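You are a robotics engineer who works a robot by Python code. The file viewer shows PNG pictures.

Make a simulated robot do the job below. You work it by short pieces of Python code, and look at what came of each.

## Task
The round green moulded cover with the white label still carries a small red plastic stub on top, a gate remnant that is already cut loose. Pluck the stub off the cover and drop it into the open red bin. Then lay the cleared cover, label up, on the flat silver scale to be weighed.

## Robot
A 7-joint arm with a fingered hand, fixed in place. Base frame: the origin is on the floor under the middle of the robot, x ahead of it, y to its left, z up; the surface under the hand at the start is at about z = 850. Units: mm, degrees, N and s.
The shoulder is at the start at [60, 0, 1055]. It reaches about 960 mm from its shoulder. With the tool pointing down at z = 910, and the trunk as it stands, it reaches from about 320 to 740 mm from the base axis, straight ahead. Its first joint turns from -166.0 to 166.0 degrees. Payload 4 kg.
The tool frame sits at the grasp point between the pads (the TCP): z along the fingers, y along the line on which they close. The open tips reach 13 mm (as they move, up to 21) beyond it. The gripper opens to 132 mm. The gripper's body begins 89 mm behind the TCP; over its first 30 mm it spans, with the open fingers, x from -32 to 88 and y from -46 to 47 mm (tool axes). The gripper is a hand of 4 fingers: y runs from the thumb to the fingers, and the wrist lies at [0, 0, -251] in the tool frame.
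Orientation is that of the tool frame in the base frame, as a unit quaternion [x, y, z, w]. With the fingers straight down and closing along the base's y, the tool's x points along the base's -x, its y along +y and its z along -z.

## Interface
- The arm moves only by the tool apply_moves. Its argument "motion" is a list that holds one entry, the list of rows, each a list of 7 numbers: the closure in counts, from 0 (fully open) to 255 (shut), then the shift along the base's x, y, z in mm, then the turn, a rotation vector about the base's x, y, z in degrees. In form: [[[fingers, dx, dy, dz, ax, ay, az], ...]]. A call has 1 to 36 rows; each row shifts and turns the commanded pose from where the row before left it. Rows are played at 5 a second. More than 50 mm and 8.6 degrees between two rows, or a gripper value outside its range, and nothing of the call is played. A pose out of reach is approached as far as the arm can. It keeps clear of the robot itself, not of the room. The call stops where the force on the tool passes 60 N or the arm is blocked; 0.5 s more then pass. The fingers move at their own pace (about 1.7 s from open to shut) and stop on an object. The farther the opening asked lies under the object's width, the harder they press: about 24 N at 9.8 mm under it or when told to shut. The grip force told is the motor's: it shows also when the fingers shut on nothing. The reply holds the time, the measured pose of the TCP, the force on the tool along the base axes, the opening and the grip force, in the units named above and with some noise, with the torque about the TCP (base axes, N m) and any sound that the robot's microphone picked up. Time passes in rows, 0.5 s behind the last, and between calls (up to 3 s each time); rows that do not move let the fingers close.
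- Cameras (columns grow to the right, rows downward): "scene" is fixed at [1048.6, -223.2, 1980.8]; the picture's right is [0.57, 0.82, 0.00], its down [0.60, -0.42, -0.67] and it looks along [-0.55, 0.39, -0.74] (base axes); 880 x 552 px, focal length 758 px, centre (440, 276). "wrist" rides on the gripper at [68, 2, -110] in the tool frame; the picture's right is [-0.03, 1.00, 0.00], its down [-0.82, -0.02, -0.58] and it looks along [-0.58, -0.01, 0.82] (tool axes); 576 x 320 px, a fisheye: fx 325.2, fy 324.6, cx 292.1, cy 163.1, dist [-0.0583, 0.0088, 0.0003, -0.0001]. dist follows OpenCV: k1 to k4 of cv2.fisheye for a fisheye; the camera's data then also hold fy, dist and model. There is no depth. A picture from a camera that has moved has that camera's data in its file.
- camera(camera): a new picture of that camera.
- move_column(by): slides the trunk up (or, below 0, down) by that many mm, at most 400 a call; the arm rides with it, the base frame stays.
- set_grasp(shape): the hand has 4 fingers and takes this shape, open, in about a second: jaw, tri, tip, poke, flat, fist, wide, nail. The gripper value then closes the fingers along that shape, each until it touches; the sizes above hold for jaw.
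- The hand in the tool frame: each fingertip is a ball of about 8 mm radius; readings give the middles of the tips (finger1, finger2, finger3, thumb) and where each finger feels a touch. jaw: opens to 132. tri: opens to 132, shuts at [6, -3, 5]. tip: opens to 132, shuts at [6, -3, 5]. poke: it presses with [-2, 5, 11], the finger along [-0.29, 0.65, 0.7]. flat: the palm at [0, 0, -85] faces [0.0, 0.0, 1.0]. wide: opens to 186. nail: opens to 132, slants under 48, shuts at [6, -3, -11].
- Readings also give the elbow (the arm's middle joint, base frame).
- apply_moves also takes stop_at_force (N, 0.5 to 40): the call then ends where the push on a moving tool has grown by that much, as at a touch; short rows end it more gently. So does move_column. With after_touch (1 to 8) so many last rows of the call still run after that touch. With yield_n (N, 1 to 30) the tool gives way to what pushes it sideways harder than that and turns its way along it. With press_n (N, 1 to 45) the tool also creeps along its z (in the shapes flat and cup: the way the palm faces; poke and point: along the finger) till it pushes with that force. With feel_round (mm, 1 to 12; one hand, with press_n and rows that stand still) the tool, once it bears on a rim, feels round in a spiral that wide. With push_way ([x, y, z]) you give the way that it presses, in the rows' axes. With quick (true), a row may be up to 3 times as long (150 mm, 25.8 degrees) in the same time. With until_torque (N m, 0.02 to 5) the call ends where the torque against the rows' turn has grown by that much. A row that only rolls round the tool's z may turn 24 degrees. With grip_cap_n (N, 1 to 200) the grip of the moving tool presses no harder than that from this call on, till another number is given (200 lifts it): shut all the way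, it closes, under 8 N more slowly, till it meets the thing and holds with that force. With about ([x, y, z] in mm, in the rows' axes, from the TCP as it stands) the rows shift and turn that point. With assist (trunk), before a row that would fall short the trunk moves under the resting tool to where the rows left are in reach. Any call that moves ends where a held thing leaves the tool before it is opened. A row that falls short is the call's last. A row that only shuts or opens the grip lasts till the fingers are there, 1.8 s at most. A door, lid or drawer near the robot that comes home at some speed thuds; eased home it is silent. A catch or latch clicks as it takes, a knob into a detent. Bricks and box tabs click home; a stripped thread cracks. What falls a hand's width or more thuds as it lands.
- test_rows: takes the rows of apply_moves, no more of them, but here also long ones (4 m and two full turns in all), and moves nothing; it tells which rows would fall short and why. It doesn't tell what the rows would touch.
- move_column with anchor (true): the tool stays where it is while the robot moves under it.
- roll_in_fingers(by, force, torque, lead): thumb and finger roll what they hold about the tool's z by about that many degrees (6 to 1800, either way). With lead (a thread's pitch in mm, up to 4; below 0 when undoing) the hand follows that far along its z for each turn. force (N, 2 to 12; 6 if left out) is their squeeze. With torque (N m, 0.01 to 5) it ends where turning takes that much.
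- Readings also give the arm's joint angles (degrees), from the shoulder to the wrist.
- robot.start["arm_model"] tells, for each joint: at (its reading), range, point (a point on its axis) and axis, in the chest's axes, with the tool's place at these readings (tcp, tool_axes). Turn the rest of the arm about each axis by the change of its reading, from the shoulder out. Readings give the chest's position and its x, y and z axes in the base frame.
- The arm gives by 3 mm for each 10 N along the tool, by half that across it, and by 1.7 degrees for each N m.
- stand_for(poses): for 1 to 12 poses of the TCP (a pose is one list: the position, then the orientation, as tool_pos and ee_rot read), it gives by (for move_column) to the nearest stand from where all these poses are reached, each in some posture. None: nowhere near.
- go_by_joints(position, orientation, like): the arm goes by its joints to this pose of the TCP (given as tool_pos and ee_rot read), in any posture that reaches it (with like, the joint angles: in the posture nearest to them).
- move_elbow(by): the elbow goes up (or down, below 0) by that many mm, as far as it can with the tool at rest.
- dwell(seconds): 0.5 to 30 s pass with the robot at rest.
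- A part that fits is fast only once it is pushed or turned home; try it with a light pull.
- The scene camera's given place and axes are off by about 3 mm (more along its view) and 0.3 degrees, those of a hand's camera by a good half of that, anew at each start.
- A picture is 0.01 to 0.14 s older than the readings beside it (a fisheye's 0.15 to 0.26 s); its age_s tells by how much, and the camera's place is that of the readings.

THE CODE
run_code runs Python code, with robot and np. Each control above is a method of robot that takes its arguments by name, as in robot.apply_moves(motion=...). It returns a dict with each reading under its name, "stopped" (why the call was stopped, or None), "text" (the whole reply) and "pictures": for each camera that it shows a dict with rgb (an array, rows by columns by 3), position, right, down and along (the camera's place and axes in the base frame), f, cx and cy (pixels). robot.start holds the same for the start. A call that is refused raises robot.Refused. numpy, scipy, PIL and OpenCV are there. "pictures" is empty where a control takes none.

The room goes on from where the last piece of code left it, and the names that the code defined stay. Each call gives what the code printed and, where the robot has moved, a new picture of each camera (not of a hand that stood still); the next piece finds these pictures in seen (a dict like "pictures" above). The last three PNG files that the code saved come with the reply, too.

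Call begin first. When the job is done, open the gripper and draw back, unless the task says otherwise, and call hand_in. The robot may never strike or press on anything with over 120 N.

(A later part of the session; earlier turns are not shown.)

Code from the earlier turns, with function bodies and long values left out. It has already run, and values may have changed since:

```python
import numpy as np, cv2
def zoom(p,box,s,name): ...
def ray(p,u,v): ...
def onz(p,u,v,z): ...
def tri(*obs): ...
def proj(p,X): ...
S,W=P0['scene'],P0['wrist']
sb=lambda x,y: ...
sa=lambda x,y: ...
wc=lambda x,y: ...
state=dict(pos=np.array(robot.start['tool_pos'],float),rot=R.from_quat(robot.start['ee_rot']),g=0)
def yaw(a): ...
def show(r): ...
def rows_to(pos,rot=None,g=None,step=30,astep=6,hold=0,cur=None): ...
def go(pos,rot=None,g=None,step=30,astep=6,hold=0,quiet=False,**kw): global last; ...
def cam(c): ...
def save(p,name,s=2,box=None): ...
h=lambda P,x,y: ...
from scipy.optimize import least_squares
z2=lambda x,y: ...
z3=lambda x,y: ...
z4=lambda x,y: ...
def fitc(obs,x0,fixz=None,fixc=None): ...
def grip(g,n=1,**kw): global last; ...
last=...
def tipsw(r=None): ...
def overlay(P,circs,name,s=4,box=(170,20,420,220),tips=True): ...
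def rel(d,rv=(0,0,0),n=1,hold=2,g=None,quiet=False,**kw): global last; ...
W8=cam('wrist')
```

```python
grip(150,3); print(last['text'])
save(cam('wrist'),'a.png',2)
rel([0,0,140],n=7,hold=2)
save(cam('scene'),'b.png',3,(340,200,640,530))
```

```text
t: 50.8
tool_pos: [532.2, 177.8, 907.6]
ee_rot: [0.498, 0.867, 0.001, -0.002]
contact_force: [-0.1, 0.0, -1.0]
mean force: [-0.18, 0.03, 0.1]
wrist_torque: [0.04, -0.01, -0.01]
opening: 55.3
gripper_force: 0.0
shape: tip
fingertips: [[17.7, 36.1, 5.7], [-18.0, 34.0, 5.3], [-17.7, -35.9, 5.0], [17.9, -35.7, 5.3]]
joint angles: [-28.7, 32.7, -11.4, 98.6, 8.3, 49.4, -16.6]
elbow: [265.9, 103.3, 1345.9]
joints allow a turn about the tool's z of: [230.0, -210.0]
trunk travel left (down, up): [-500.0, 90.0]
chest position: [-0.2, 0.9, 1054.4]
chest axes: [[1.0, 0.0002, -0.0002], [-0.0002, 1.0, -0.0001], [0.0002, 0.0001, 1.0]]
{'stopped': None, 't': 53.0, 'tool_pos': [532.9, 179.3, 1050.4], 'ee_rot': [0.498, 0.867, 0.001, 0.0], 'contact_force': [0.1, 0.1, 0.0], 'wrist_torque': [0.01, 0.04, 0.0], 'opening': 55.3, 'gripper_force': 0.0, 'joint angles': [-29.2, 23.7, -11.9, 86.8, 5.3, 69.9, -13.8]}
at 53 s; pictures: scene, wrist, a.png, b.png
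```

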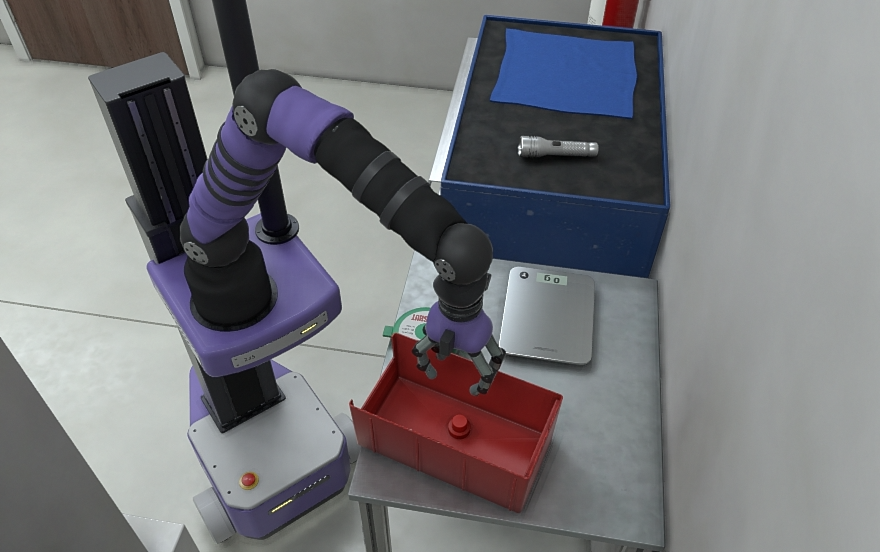

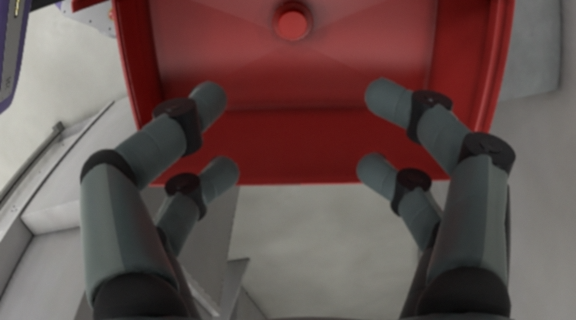

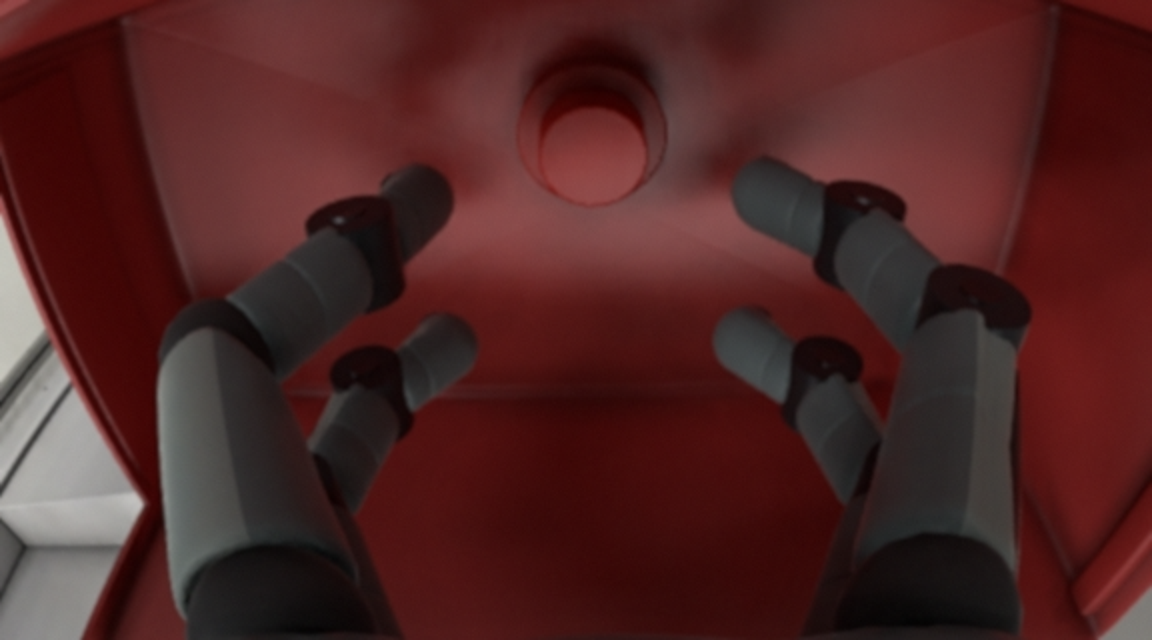

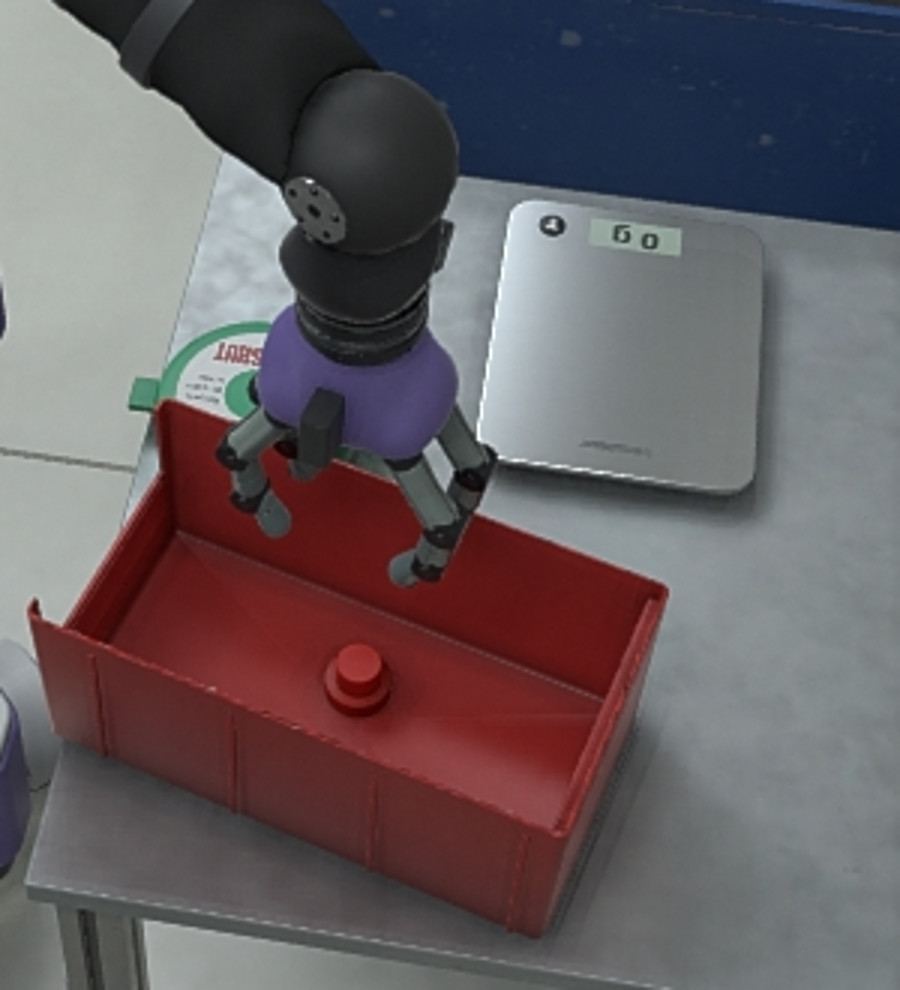

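```python
last=robot.set_grasp(shape='jaw'); state['g']=0
go([420,400,1090],yaw(-84),step=30,hold=2)
go([415,480,1090],yaw(-84),step=30,hold=3)
W9=cam('wrist'); save(W9,'a.png',2)
go([385,560,1060],yaw(-84),step=30,hold=3)
W10=cam('wrist'); save(W10,'b.png',2)
```

```text
{'stopped': None, 't': 56.4, 'tool_pos': [417.7, 396.5, 1088.3], 'ee_rot': [0.67, 0.743, 0.001, 0.003], 'contact_force': [-0.7, -0.5, 0.0], 'wrist_torque': [-0.03, 0.02, 0.01], 'opening': 130.7, 'gripper_force': 0.1, 'joint angles': [-55.5, 27.5, -11.8, 74.0, 5.3, 78.8, 38.2]}
{'stopped': None, 't': 57.7, 'tool_pos': [415.8, 481.7, 1088.3], 'ee_rot': [0.669, 0.744, -0.001, -0.002], 'contact_force': [0.7, 0.4, 0.5], 'wrist_torque': [-0.02, -0.02, -0.02], 'opening': 130.7, 'gripper_force': 0.0, 'joint angles': [-57.9, 40.4, -9.8, 51.4, 6.6, 88.6, 44.2]}
{'stopped': None, 't': 59.1, 'tool_pos': [384.8, 558.5, 1062.2], 'ee_rot': [0.669, 0.743, 0.003, -0.001], 'contact_force': [-0.4, -0.1, 0.1], 'wrist_torque': [-0.01, 0.0, 0.03], 'opening': 130.7, 'gripper_force': 0.1, 'joint angles': [-62.2, 53.5, -8.7, 31.2, 7.0, 95.2, 51.6]}
at 59 s; pictures: scene, wrist, a.png, b.png
```

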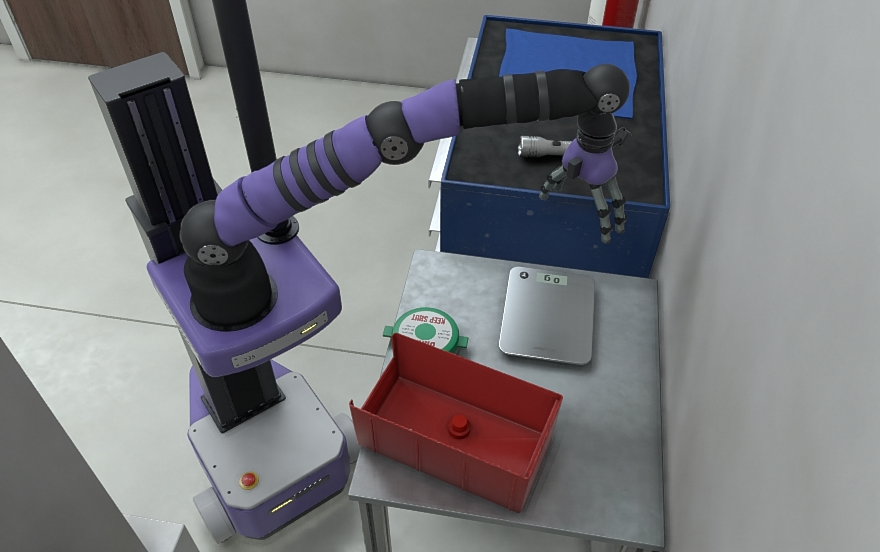

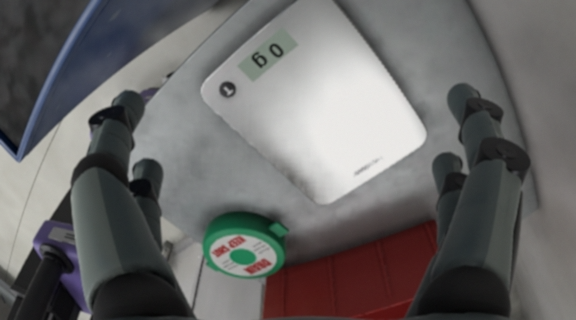

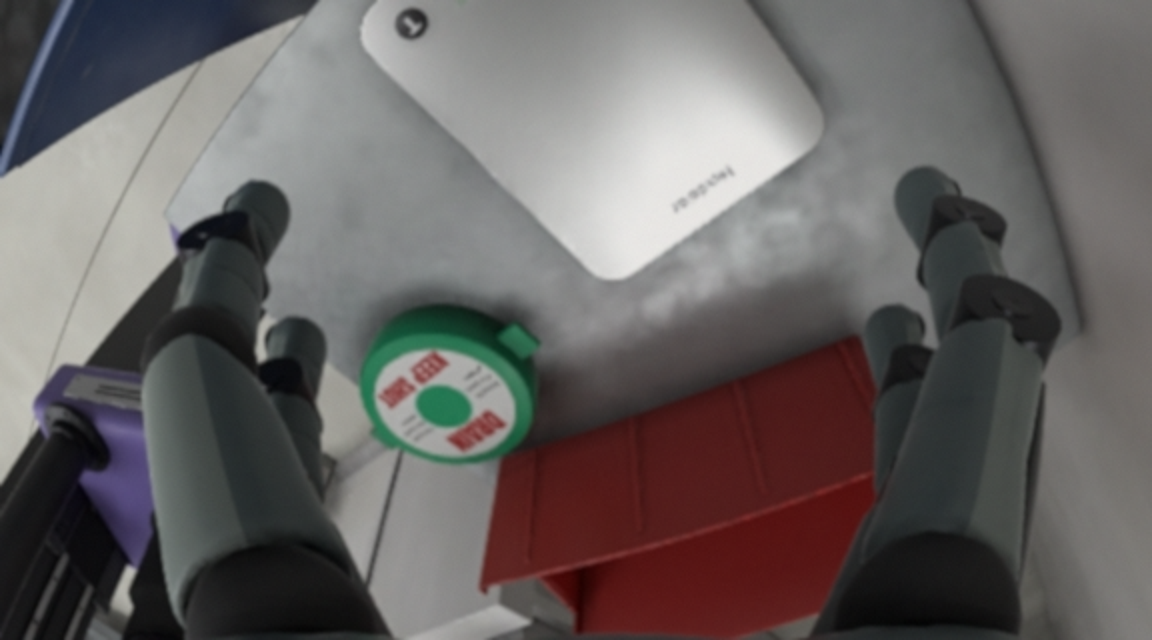

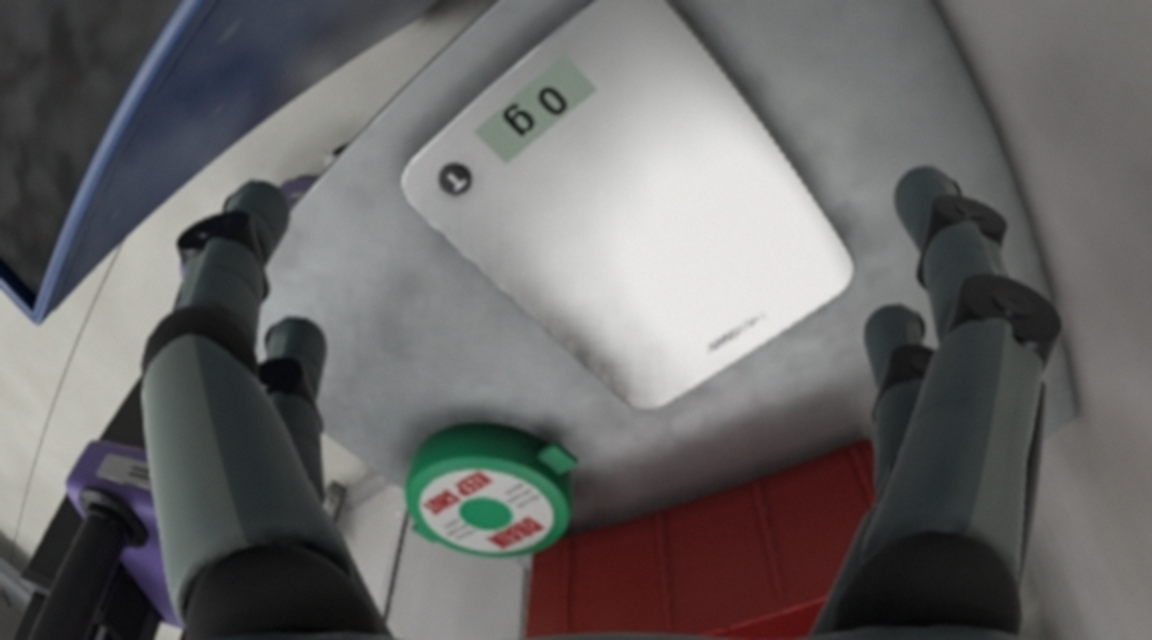

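```python
b=tri(h(W9,411,23),h(W10,455,179)); print('btn',b, tri(h(W9,411,23),h(W10,455,179),(W,338.5,73.5)))
print('corner',tri(h(W9,612,280),h(W10,648,408)),tri(h(W9,823,125),h(W10,853,270)))
zs=870
for P,pts in ((W10,[(402,182),(648,408),(853,270),(630,-12)]),(W9,[(361,33),(612,280),(823,125)])):
    print([onz(*h(P,x,y),zs).round()[:2] for x,y in pts])
print('disp',[onz(*h(W10,x,y),zs).round()[:2] for x,y in [(475,132),(507,162),(596,89),(567,58)]])
print('cover ctr',tri(h(W9,444,406),h(W10,484,513)),onz(*h(W9,444,406),882),onz(*h(W10,484,513),882))
go([380,400,1060],yaw(-84),step=30)
go([337,253,1040],yaw(-84),step=25,hold=2)
go([337,252,935],yaw(-84),step=12,hold=3,stop_at_force=4)
W11=cam('wrist')
overlay(W11,[(337.4,253.3,882.3,48.8),(337.4,253.3,882.3,18.5),(337.4,253.3,881,60)],'a.png',s=3,box=(60,0,540,260))
save(cam('scene'),'b.png',6,(350,240,510,390))
```

```text
btn (array([321.5, 498.8, 860.6]), [0.2, 0.2]) (array([321.8, 500.6, 864.2]), [1.5, 0.6, 2.0])
corner (array([442.5, 346.2, 857.6]), [0.8, 0.8]) (array([553.4, 460.6, 855.6]), [1.0, 1.0])
[array([295., 500.]), array([441., 358.]), array([546., 469.]), array([401., 605.])]
[array([296., 495.]), array([441., 353.]), array([546., 464.])]
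disp [array([333., 528.]), array([350., 513.]), array([390., 554.]), array([376., 568.])]
cover ctr (array([335.5, 246. , 873.7]), [0.6, 0.6]) [338.01725756 254.1735209  882.        ] [336.1024967  256.23100139 882.        ]
{'stopped': None, 't': 60.8, 'tool_pos': [381.6, 400.0, 1058.6], 'ee_rot': [0.669, 0.743, -0.002, 0.003], 'contact_force': [0.6, -0.4, 0.6], 'wrist_torque': [0.01, 0.02, -0.01], 'opening': 130.7, 'gripper_force': 0.0, 'joint angles': [-60.2, 25.0, -12.7, 83.2, 5.2, 72.6, 41.1]}
{'stopped': None, 't': 62.7, 'tool_pos': [338.2, 251.8, 1038.0], 'ee_rot': [0.669, 0.743, 0.0, 0.001], 'contact_force': [-0.5, 0.0, 0.6], 'wrist_torque': [0.0, 0.05, -0.01], 'opening': 130.7, 'gripper_force': 0.0, 'joint angles': [-55.9, 4.8, -14.5, 114.9, 1.5, 60.4, 34.7]}
{'stopped': None, 't': 67.7, 'tool_pos': [338.0, 252.7, 937.2], 'ee_rot': [0.669, 0.743, -0.001, 0.0], 'contact_force': [0.4, 0.2, -0.6], 'wrist_torque': [0.03, 0.04, 0.03], 'opening': 130.7, 'gripper_force': 0.0, 'joint angles': [-54.1, 13.8, -13.1, 123.7, 4.5, 43.0, 32.1]}
at 68 s; pictures: scene, wrist, a.png, b.png
```

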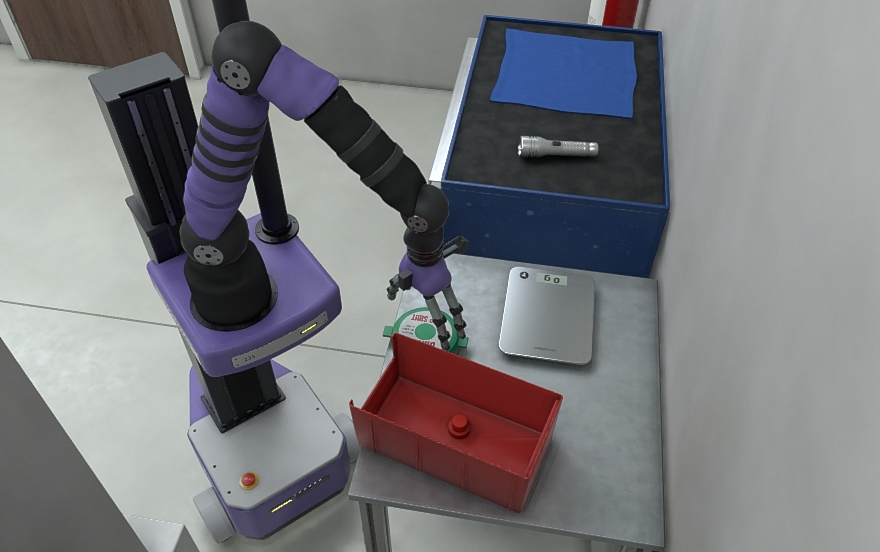

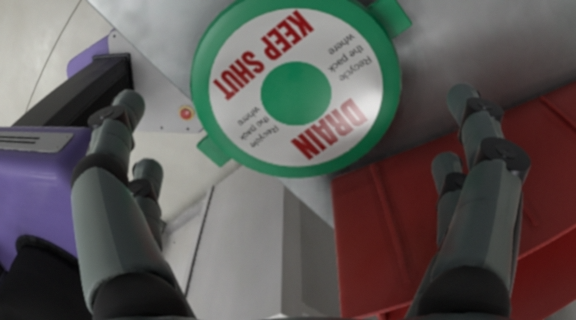

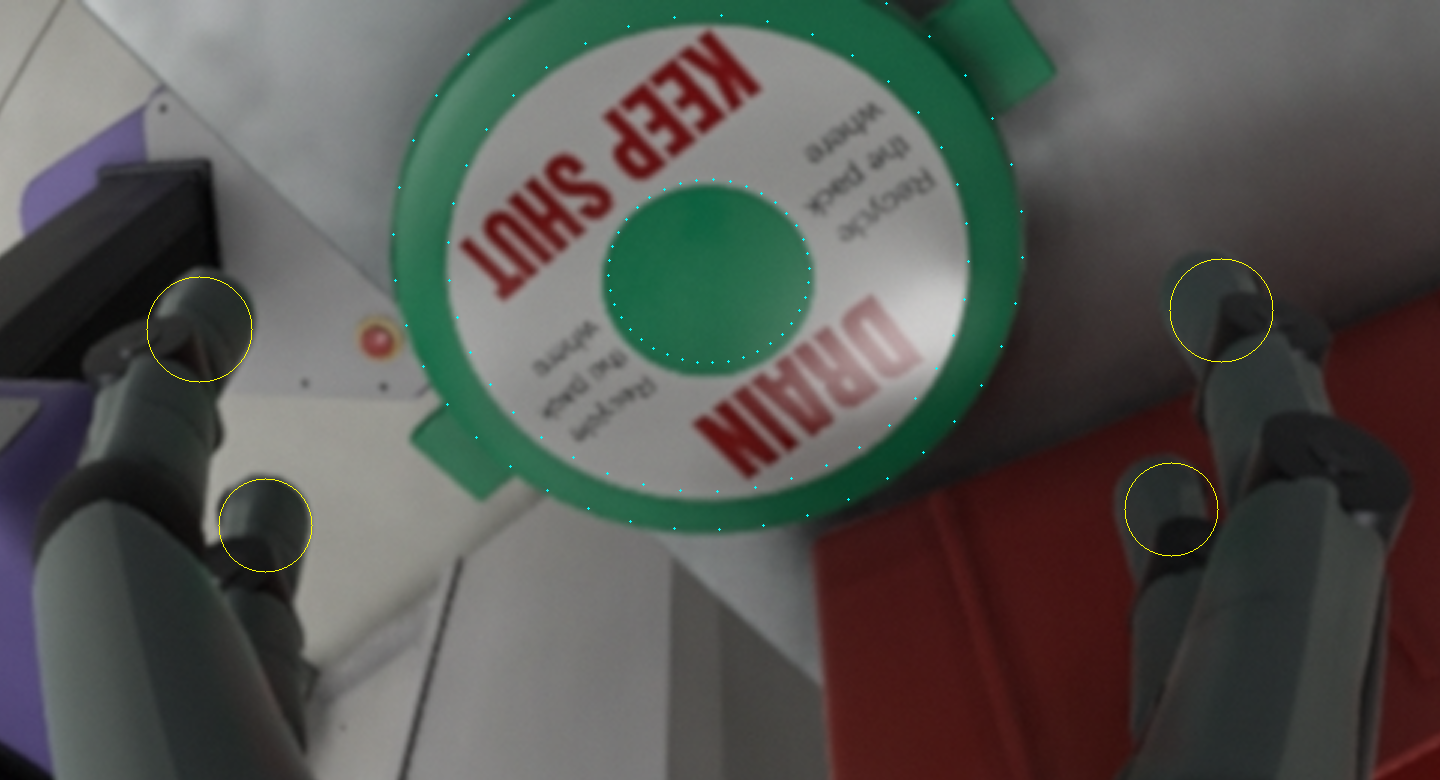

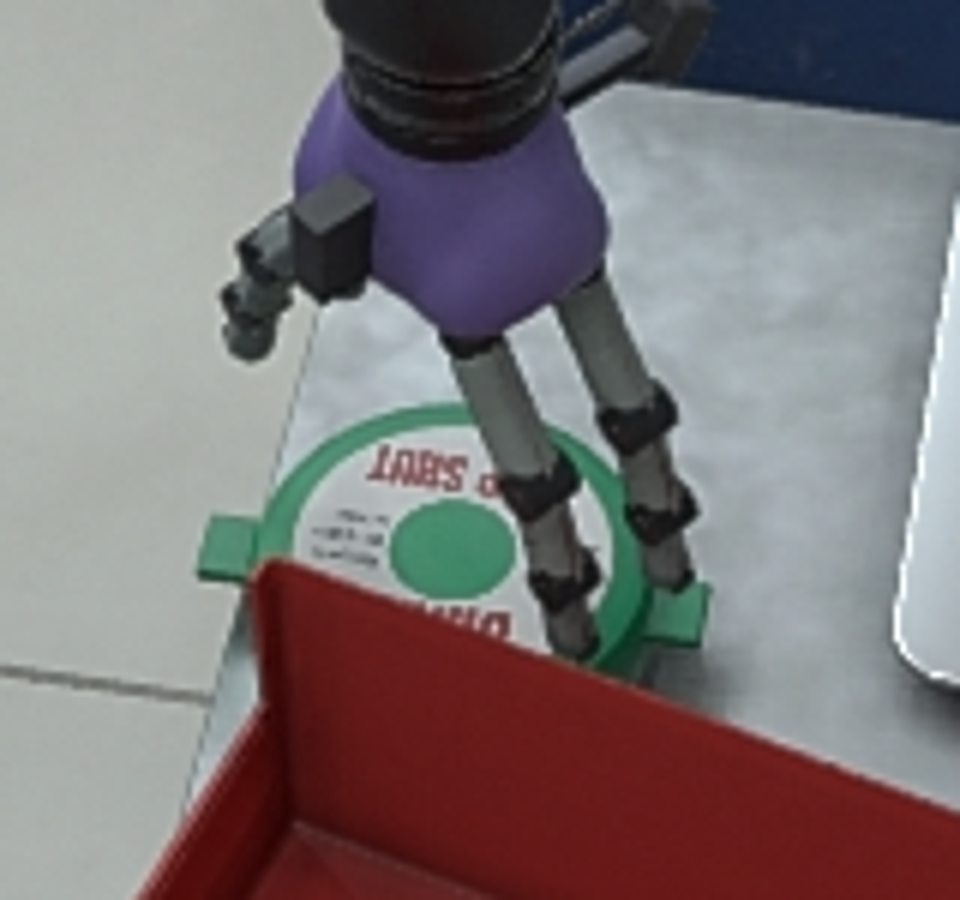

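```python
rel([-0.8,-1.8,-36],n=6,hold=2,stop_at_force=3)
if not last['stopped']:
    rel([0,0,872-last['tool_pos'][2]],n=8,hold=3,stop_at_force=3)
print(tipsw().round(1),last.get('touch'))
W12=cam('wrist')
overlay(W12,[(337.4,252,882.3,48.8),(337.4,252,881,60),(337.4,252,866,61)],'a.png',s=3,box=(60,0,540,300))
save(cam('scene'),'b.png',6,(350,240,510,390))
```

```text
{'stopped': None, 't': 69.7, 'tool_pos': [333.6, 251.3, 900.9], 'ee_rot': [0.669, 0.743, -0.001, 0.0], 'contact_force': [-0.4, 0.0, -0.1], 'wrist_torque': [0.02, 0.01, 0.01], 'opening': 130.7, 'gripper_force': 0.0, 'joint angles': [-54.7, 17.8, -14.2, 126.3, 7.2, 36.7, 29.5]}
{'stopped': "stopped in row 4: the force on the tool changed by as much as was asked; the commanded pose now lies on the row's line, as far along as the tool got", 't': 71.0, 'tool_pos': [334.9, 250.1, 895.5], 'ee_rot': [0.669, 0.743, -0.002, -0.003], 'contact_force': [0.6, -0.7, 1.4], 'wrist_torque': [0.04, 0.19, -0.02], 'opening': 132.0, 'gripper_force': 0.1, 'joint angles': [-54.2, 18.7, -13.7, 126.3, 7.8, 36.0, 28.8]}
[[407.1 275.4 889.8]
 [410.7 239.7 890.1]
 [263.3 224.5 890.4]
 [259.  260.6 891.6]] [None, None, None, [17.8, -74.1, 12.0]]
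at 71 s; pictures: scene, wrist, a.png, b.png
```

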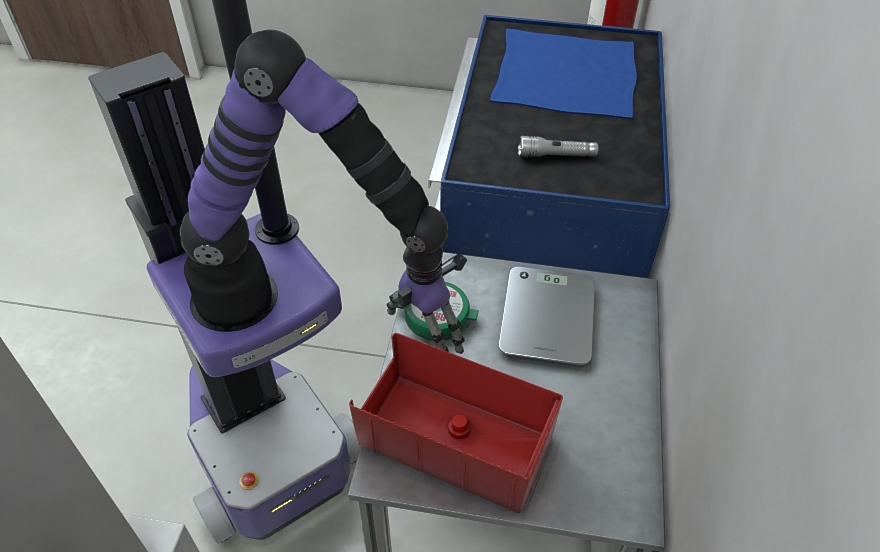

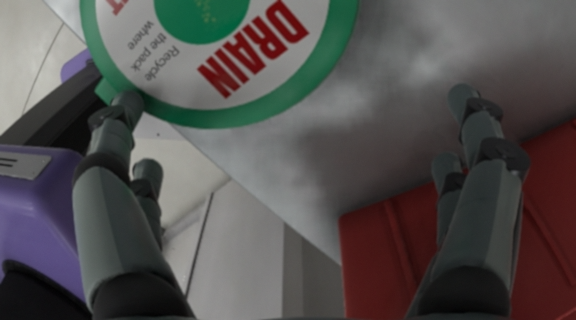

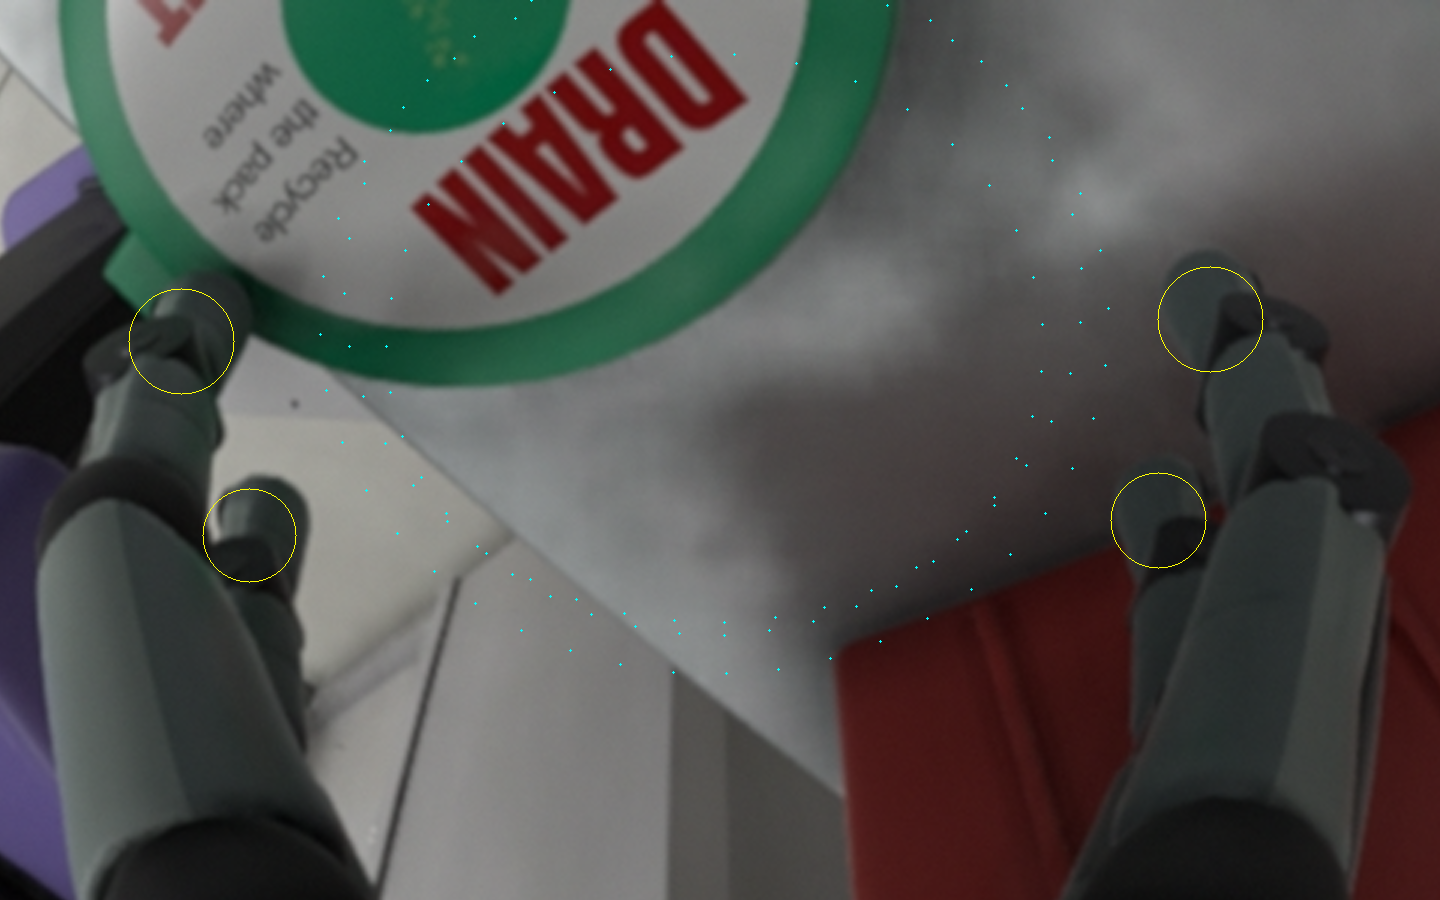

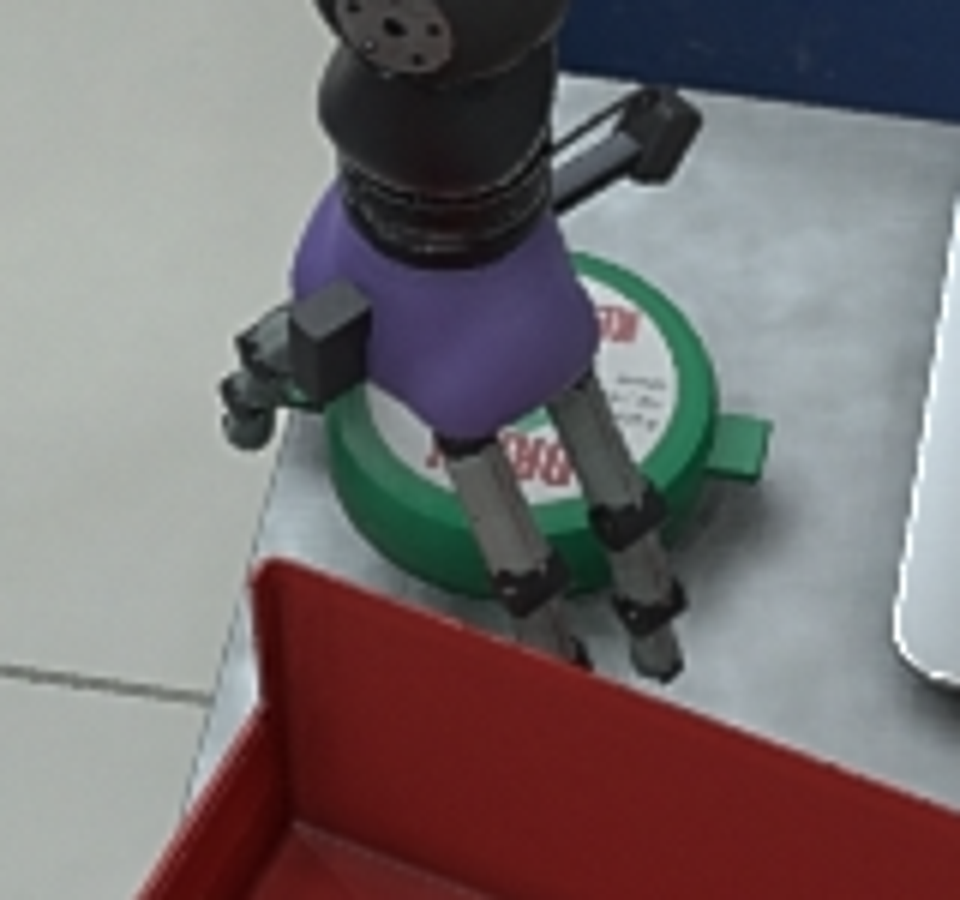

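```python
print(last['text'])
rel([0,0,60],n=6,hold=2)
Wa=cam('wrist'); 
go([305,330,1010],yaw(-84),step=15,hold=3)
Wb=cam('wrist'); save(Wb,'a.png',2)
last=robot.dwell(seconds=3)
Wc=cam('wrist'); save(Wc,'b.png',2)
save(cam('scene'),'c.png',6,(350,240,510,390))
```

```text
t: 71.0
tool_pos: [334.9, 250.1, 895.5]
ee_rot: [0.669, 0.743, -0.002, -0.003]
contact_force: [0.6, -0.7, 1.4]
wrist_torque: [0.04, 0.19, -0.02]
opening: 132.0
gripper_force: 0.1
shape: jaw
fingertips: [[17.6, 74.5, 5.2], [-18.3, 74.3, 4.8], [-18.0, -73.8, 5.6], [18.4, -74.4, 4.5]]
touch: [-, -, -, [17.8, -74.1, 12.0]]
joint angles: [-54.2, 18.7, -13.7, 126.3, 7.8, 36.0, 28.8]
elbow: [157.2, 117.9, 1395.1]
joints allow a turn about the tool's z of: [200.0, -270.0]
trunk travel left (down, up): [-500.0, 90.0]
chest position: [0.0, 0.5, 1054.4]
chest axes: [[1.0, -0.0001, -0.0001], [0.0001, 1.0, 0.0], [0.0001, 0.0, 1.0]]
stopped in row 4: the force on the tool changed by as much as was asked; the commanded pose now lies on the row's line, as far along as the tool got
{'stopped': None, 't': 72.6, 'tool_pos': [336.0, 251.1, 954.1], 'ee_rot': [0.669, 0.743, 0.0, 0.0], 'contact_force': [-0.3, -0.6, -0.6], 'wrist_torque': [-0.01, -0.03, 0.03], 'opening': 132.0, 'gripper_force': 0.0, 'joint angles': [-55.5, 11.8, -14.8, 122.7, 4.2, 46.0, 32.1]}
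{'stopped': None, 't': 75.0, 'tool_pos': [303.2, 328.3, 1010.1], 'ee_rot': [0.669, 0.743, 0.0, -0.001], 'contact_force': [0.4, 0.6, 0.0], 'wrist_torque': [-0.02, 0.02, 0.02], 'opening': 132.0, 'gripper_force': 0.0, 'joint angles': [-62.7, 11.7, -10.6, 111.1, 2.6, 57.5, 44.9]}
at 78 s; pictures: scene, wrist, a.png, b.png, c.png
```

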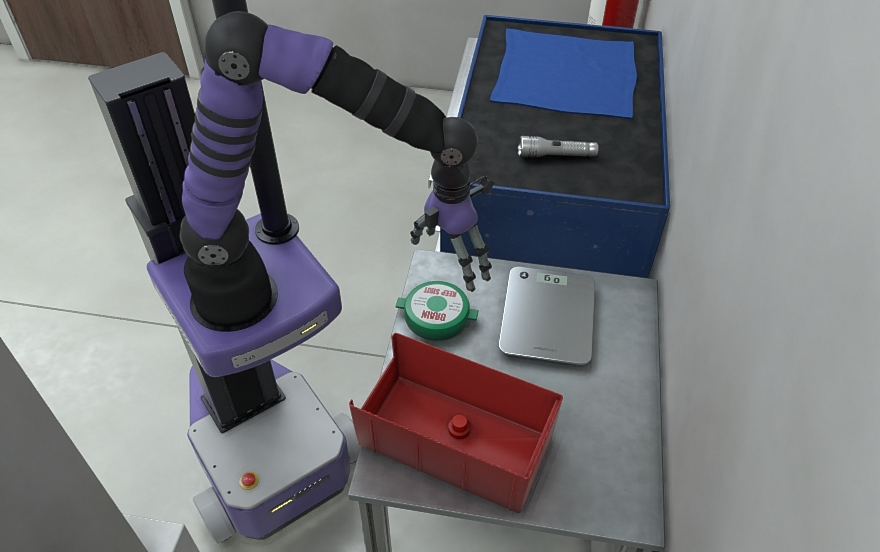

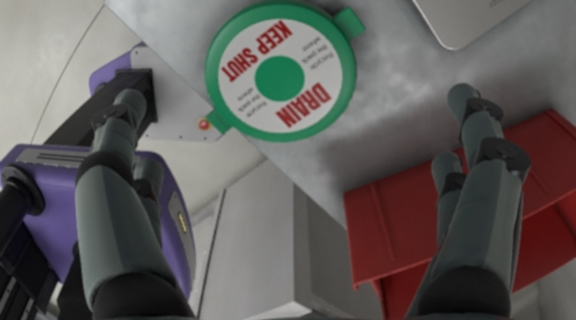

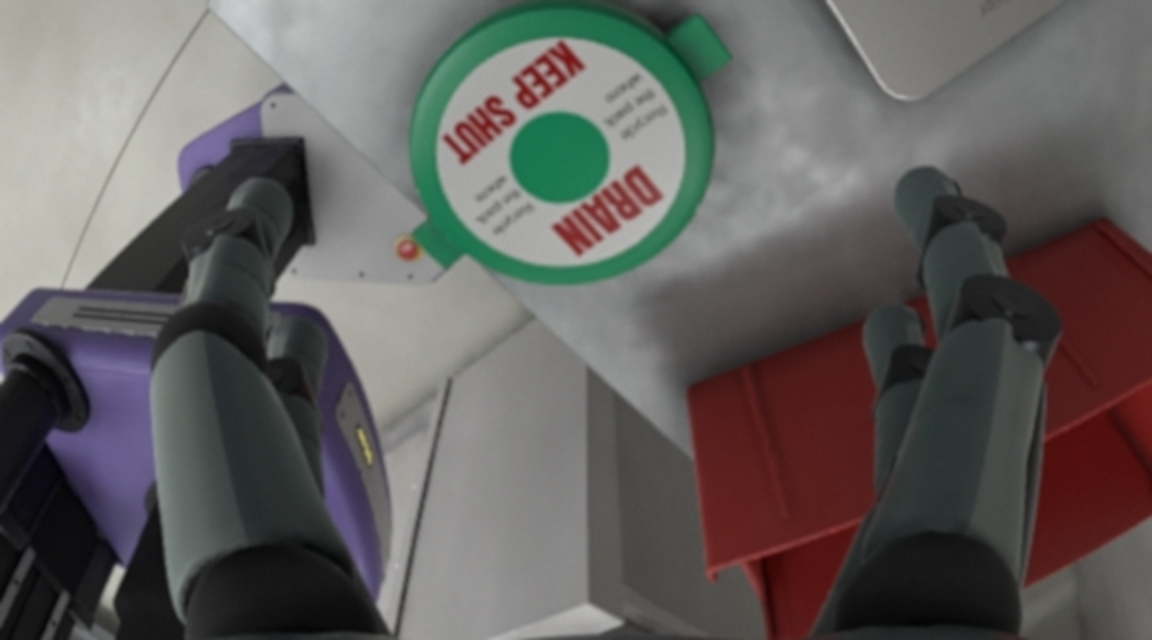

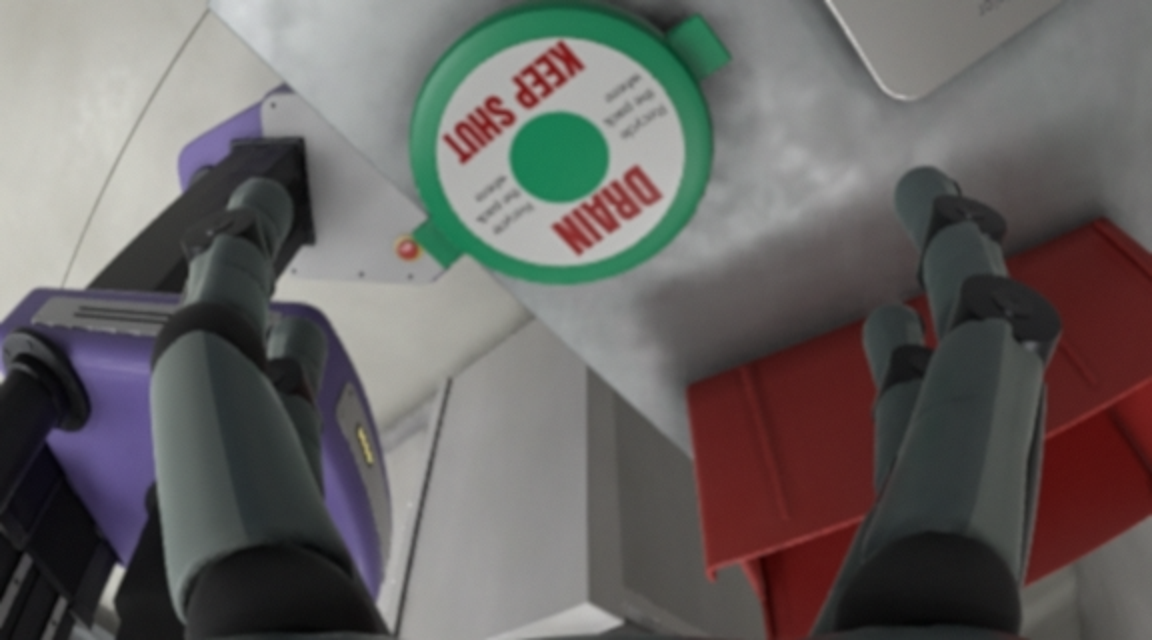

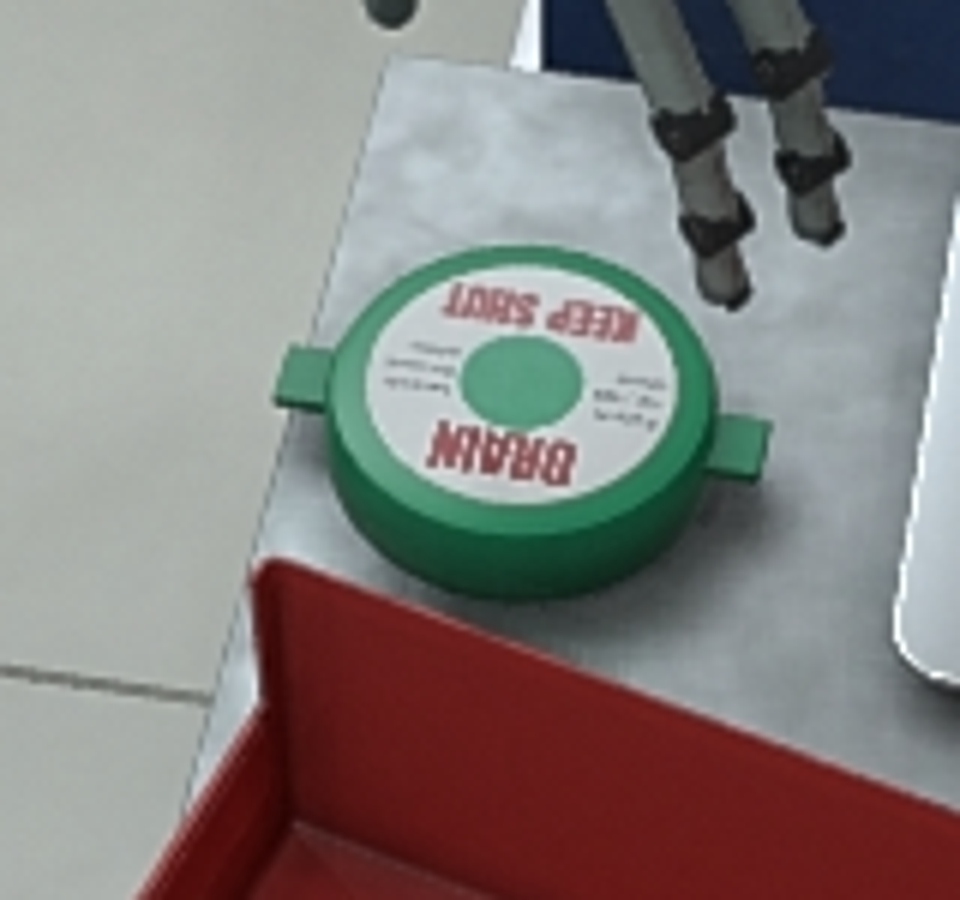

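```python
def fit_label(P,c0,z=882.3,r0=48.8):
    # radial edge search white->green around the label
    img=cv2.GaussianBlur(P['rgb'].astype(np.float32),(0,0),0.8)
    gr=(img[...,1]-img[...,0])/(img[...,1]+img[...,0]+1)
    from scipy.ndimage import map_coordinates
    c=np.array(c0,float)
    for it in range(4):
        pts=[]
        rr=np.arange(r0-9,r0+9,0.2)
        for a in np.linspace(0,2*np.pi,72,endpoint=False):
            X=np.stack([c[0]+rr*np.cos(a),c[1]+rr*np.sin(a),0*rr+z],1); uv=proj(P,X)
            if uv[:,1].min()<1 or uv[:,1].max()>318 or uv[:,0].min()<1 or uv[:,0].max()>574: continue
            v=map_coordinates(gr,[uv[:,1],uv[:,0]],order=1)
            k=np.where((v[:-1]<0.13)&(v[1:]>=0.13))[0]
            if len(k)==1: pts.append(X[k[0],:2])
        pts=np.array(pts)
        s=least_squares(lambda x:np.linalg.norm(pts-x[:2],axis=1)-x[2],[*c,r0],loss='soft_l1',f_scale=0.5); c=s.x[:2]
    return s.x.round(1),len(pts),round(float(np.std(s.fun)),2)
c0=onz(*h(Wc,559,157),882.3); print(c0)
print(fit_label(Wb,c0[:2]),fit_label(Wc,c0[:2]),fit_label(Wa,c0[:2]), 'old',fit_label(W11,[337,252]))
t=[onz(*h(Wc,x,y),869).round(1) for x,y in [(695,14),(732,60),(412,232),(445,268)]]; print(t)
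d=(t[0]+t[1]-t[2]-t[3]); print('tab dir',np.degrees(np.arctan2(d[1],d[0])), (sum(t)/4))
C=fit_label(Wc,c0[:2])[0][:2]
go([C[0],C[1]-2,935],yaw(-88),step=12,hold=3,stop_at_force=3)
Wd=cam('wrist'); print(fit_label(Wd,C))
overlay(Wd,[(*C,882.3,48.8),(*C,881,60)],'a.png',s=3,box=(60,0,540,260))
```

```text
[294.38631278 307.62509195 882.3       ]
(array([294.6, 307.1,  49. ]), 72, 0.16) (array([294.5, 307.2,  48.9]), 72, 0.14) (array([295. , 307.9,  48.6]), 31, 0.1) old (array([337.5, 251.3,  49. ]), 63, 0.16)
[array([342.3, 368.8, 869. ]), array([359.5, 351.8, 869. ]), array([230.5, 263.7, 869. ]), array([245.2, 245.8, 869. ])]
tab dir 43.034996089928406 [294.375 307.525 869.   ]
{'stopped': None, 't': 81.9, 'tool_pos': [294.5, 305.9, 934.3], 'ee_rot': [0.695, 0.719, -0.002, 0.0], 'contact_force': [-0.1, 0.5, 0.6], 'wrist_torque': [0.0, 0.04, 0.0], 'opening': 132.0, 'gripper_force': 0.1, 'joint angles': [-61.6, 15.4, -10.5, 121.6, 4.0, 43.4, 46.7]}
(array([295.9, 307.7,  48.5]), 61, 0.14)
at 82 s; pictures: scene, wrist, a.png
```

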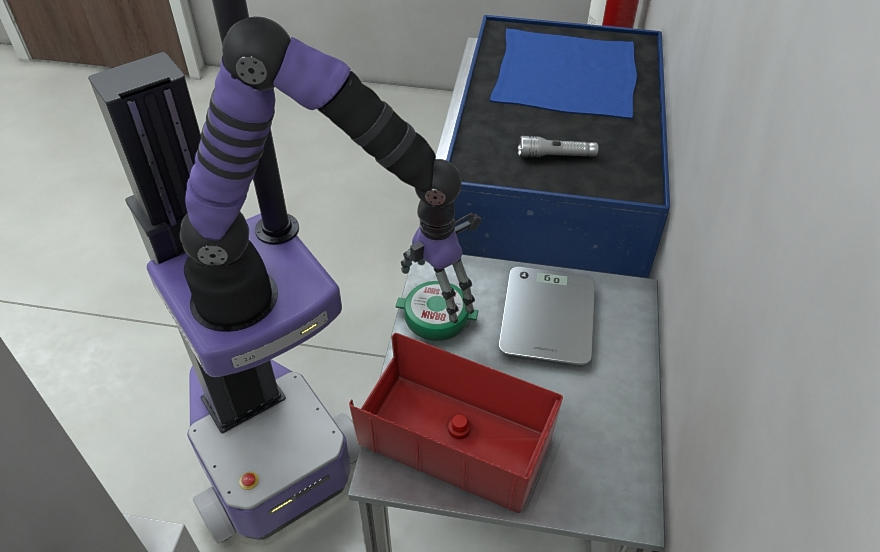

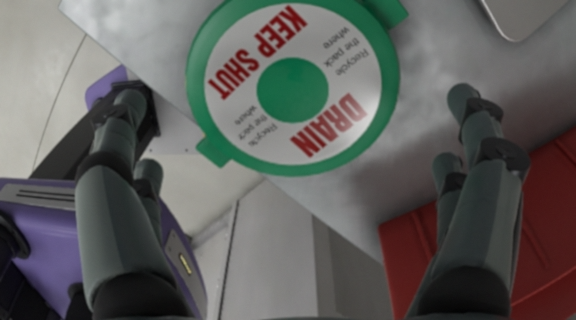

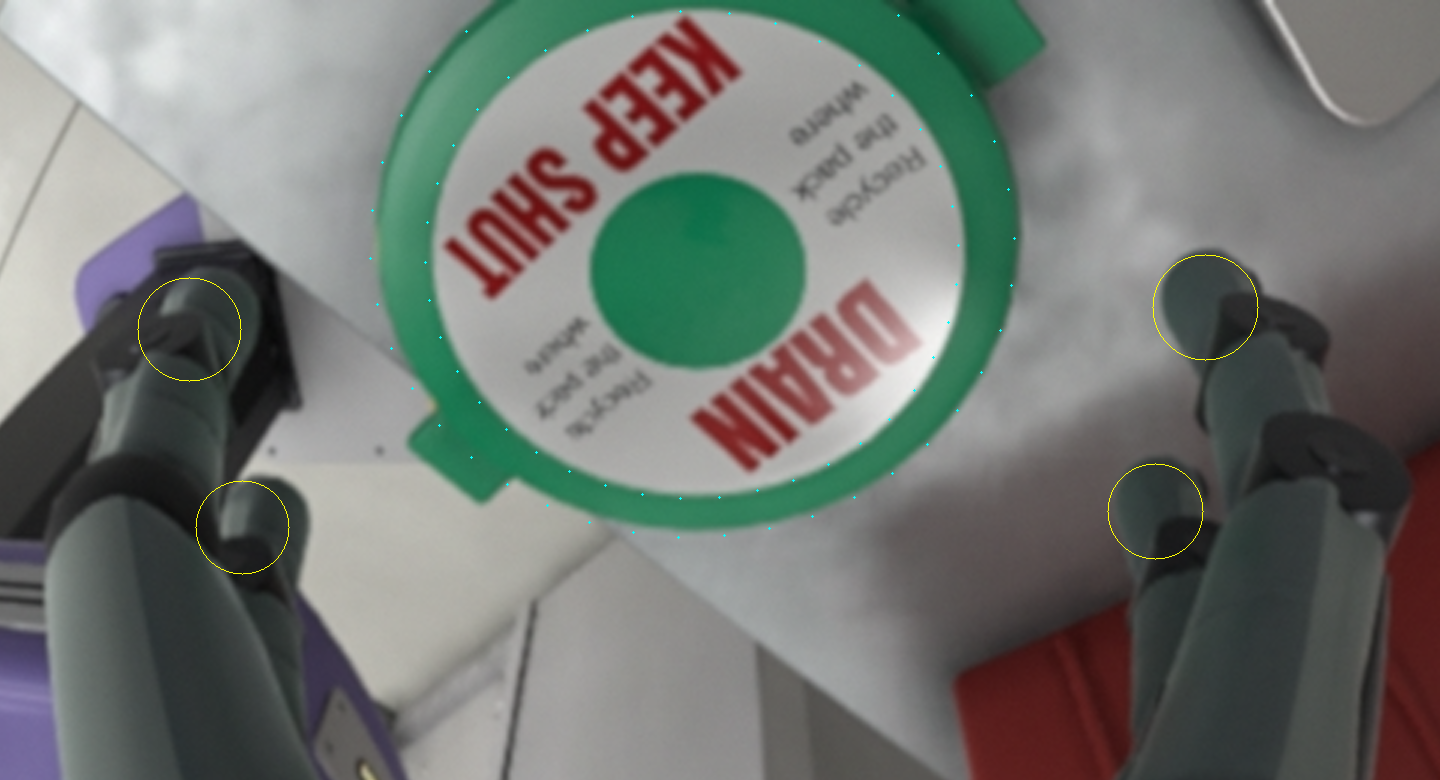

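```python
ok=True
for z in (905,888,872):
    rel([0,0,z-last['tool_pos'][2]],n=5,hold=2,stop_at_force=3)
    P=cam('wrist')
    try: f=fit_label(P,C)
    except Exception as e: f=None
    print(f,last.get('touch'))
    if last['stopped'] or f is None or f[1]<30 or np.linalg.norm(f[0][:2]-np.array(last['tool_pos'][:2]))>5:
        ok=False;break
print(ok,tipsw().round(1))
overlay(P,[(*C,882.3,48.8),(*C,881,60)],'a.png',s=3,box=(60,0,540,300))
save(cam('scene'),'b.png',6,(350,220,510,370))
```

```text
{'stopped': None, 't': 83.7, 'tool_pos': [295.3, 304.9, 907.1], 'ee_rot': [0.695, 0.719, -0.002, 0.0], 'contact_force': [-0.6, 0.0, 0.0], 'wrist_torque': [0.0, 0.01, 0.02], 'opening': 132.0, 'gripper_force': 0.0, 'joint angles': [-60.9, 18.6, -9.9, 123.3, 5.0, 38.6, 45.7]}
(array([294.6, 308.5,  48.7]), 63, 0.14) None
{'stopped': None, 't': 85.3, 'tool_pos': [296.0, 307.8, 886.8], 'ee_rot': [0.695, 0.719, -0.002, 0.0], 'contact_force': [0.8, -0.2, 0.2], 'wrist_torque': [-0.02, -0.02, -0.01], 'opening': 132.0, 'gripper_force': 0.0, 'joint angles': [-60.5, 21.0, -9.3, 123.9, 5.7, 35.5, 45.2]}
(array([294.1, 307.8,  48.9]), 68, 0.12) None
{'stopped': None, 't': 86.9, 'tool_pos': [295.1, 306.1, 872.3], 'ee_rot': [0.695, 0.719, -0.002, 0.0], 'contact_force': [-0.2, 0.1, -0.2], 'wrist_torque': [-0.02, 0.0, 0.02], 'opening': 132.0, 'gripper_force': 0.1, 'joint angles': [-60.2, 22.8, -8.8, 124.7, 6.3, 33.0, 44.8]}
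(array([295.4, 308.3,  48.4]), 69, 0.12) None
True [[368.9 326.2 866.8]
 [370.  290.3 867.3]
 [221.9 285.6 867. ]
 [222.  321.4 866.4]]
at 87 s; pictures: scene, wrist, a.png, b.png
```

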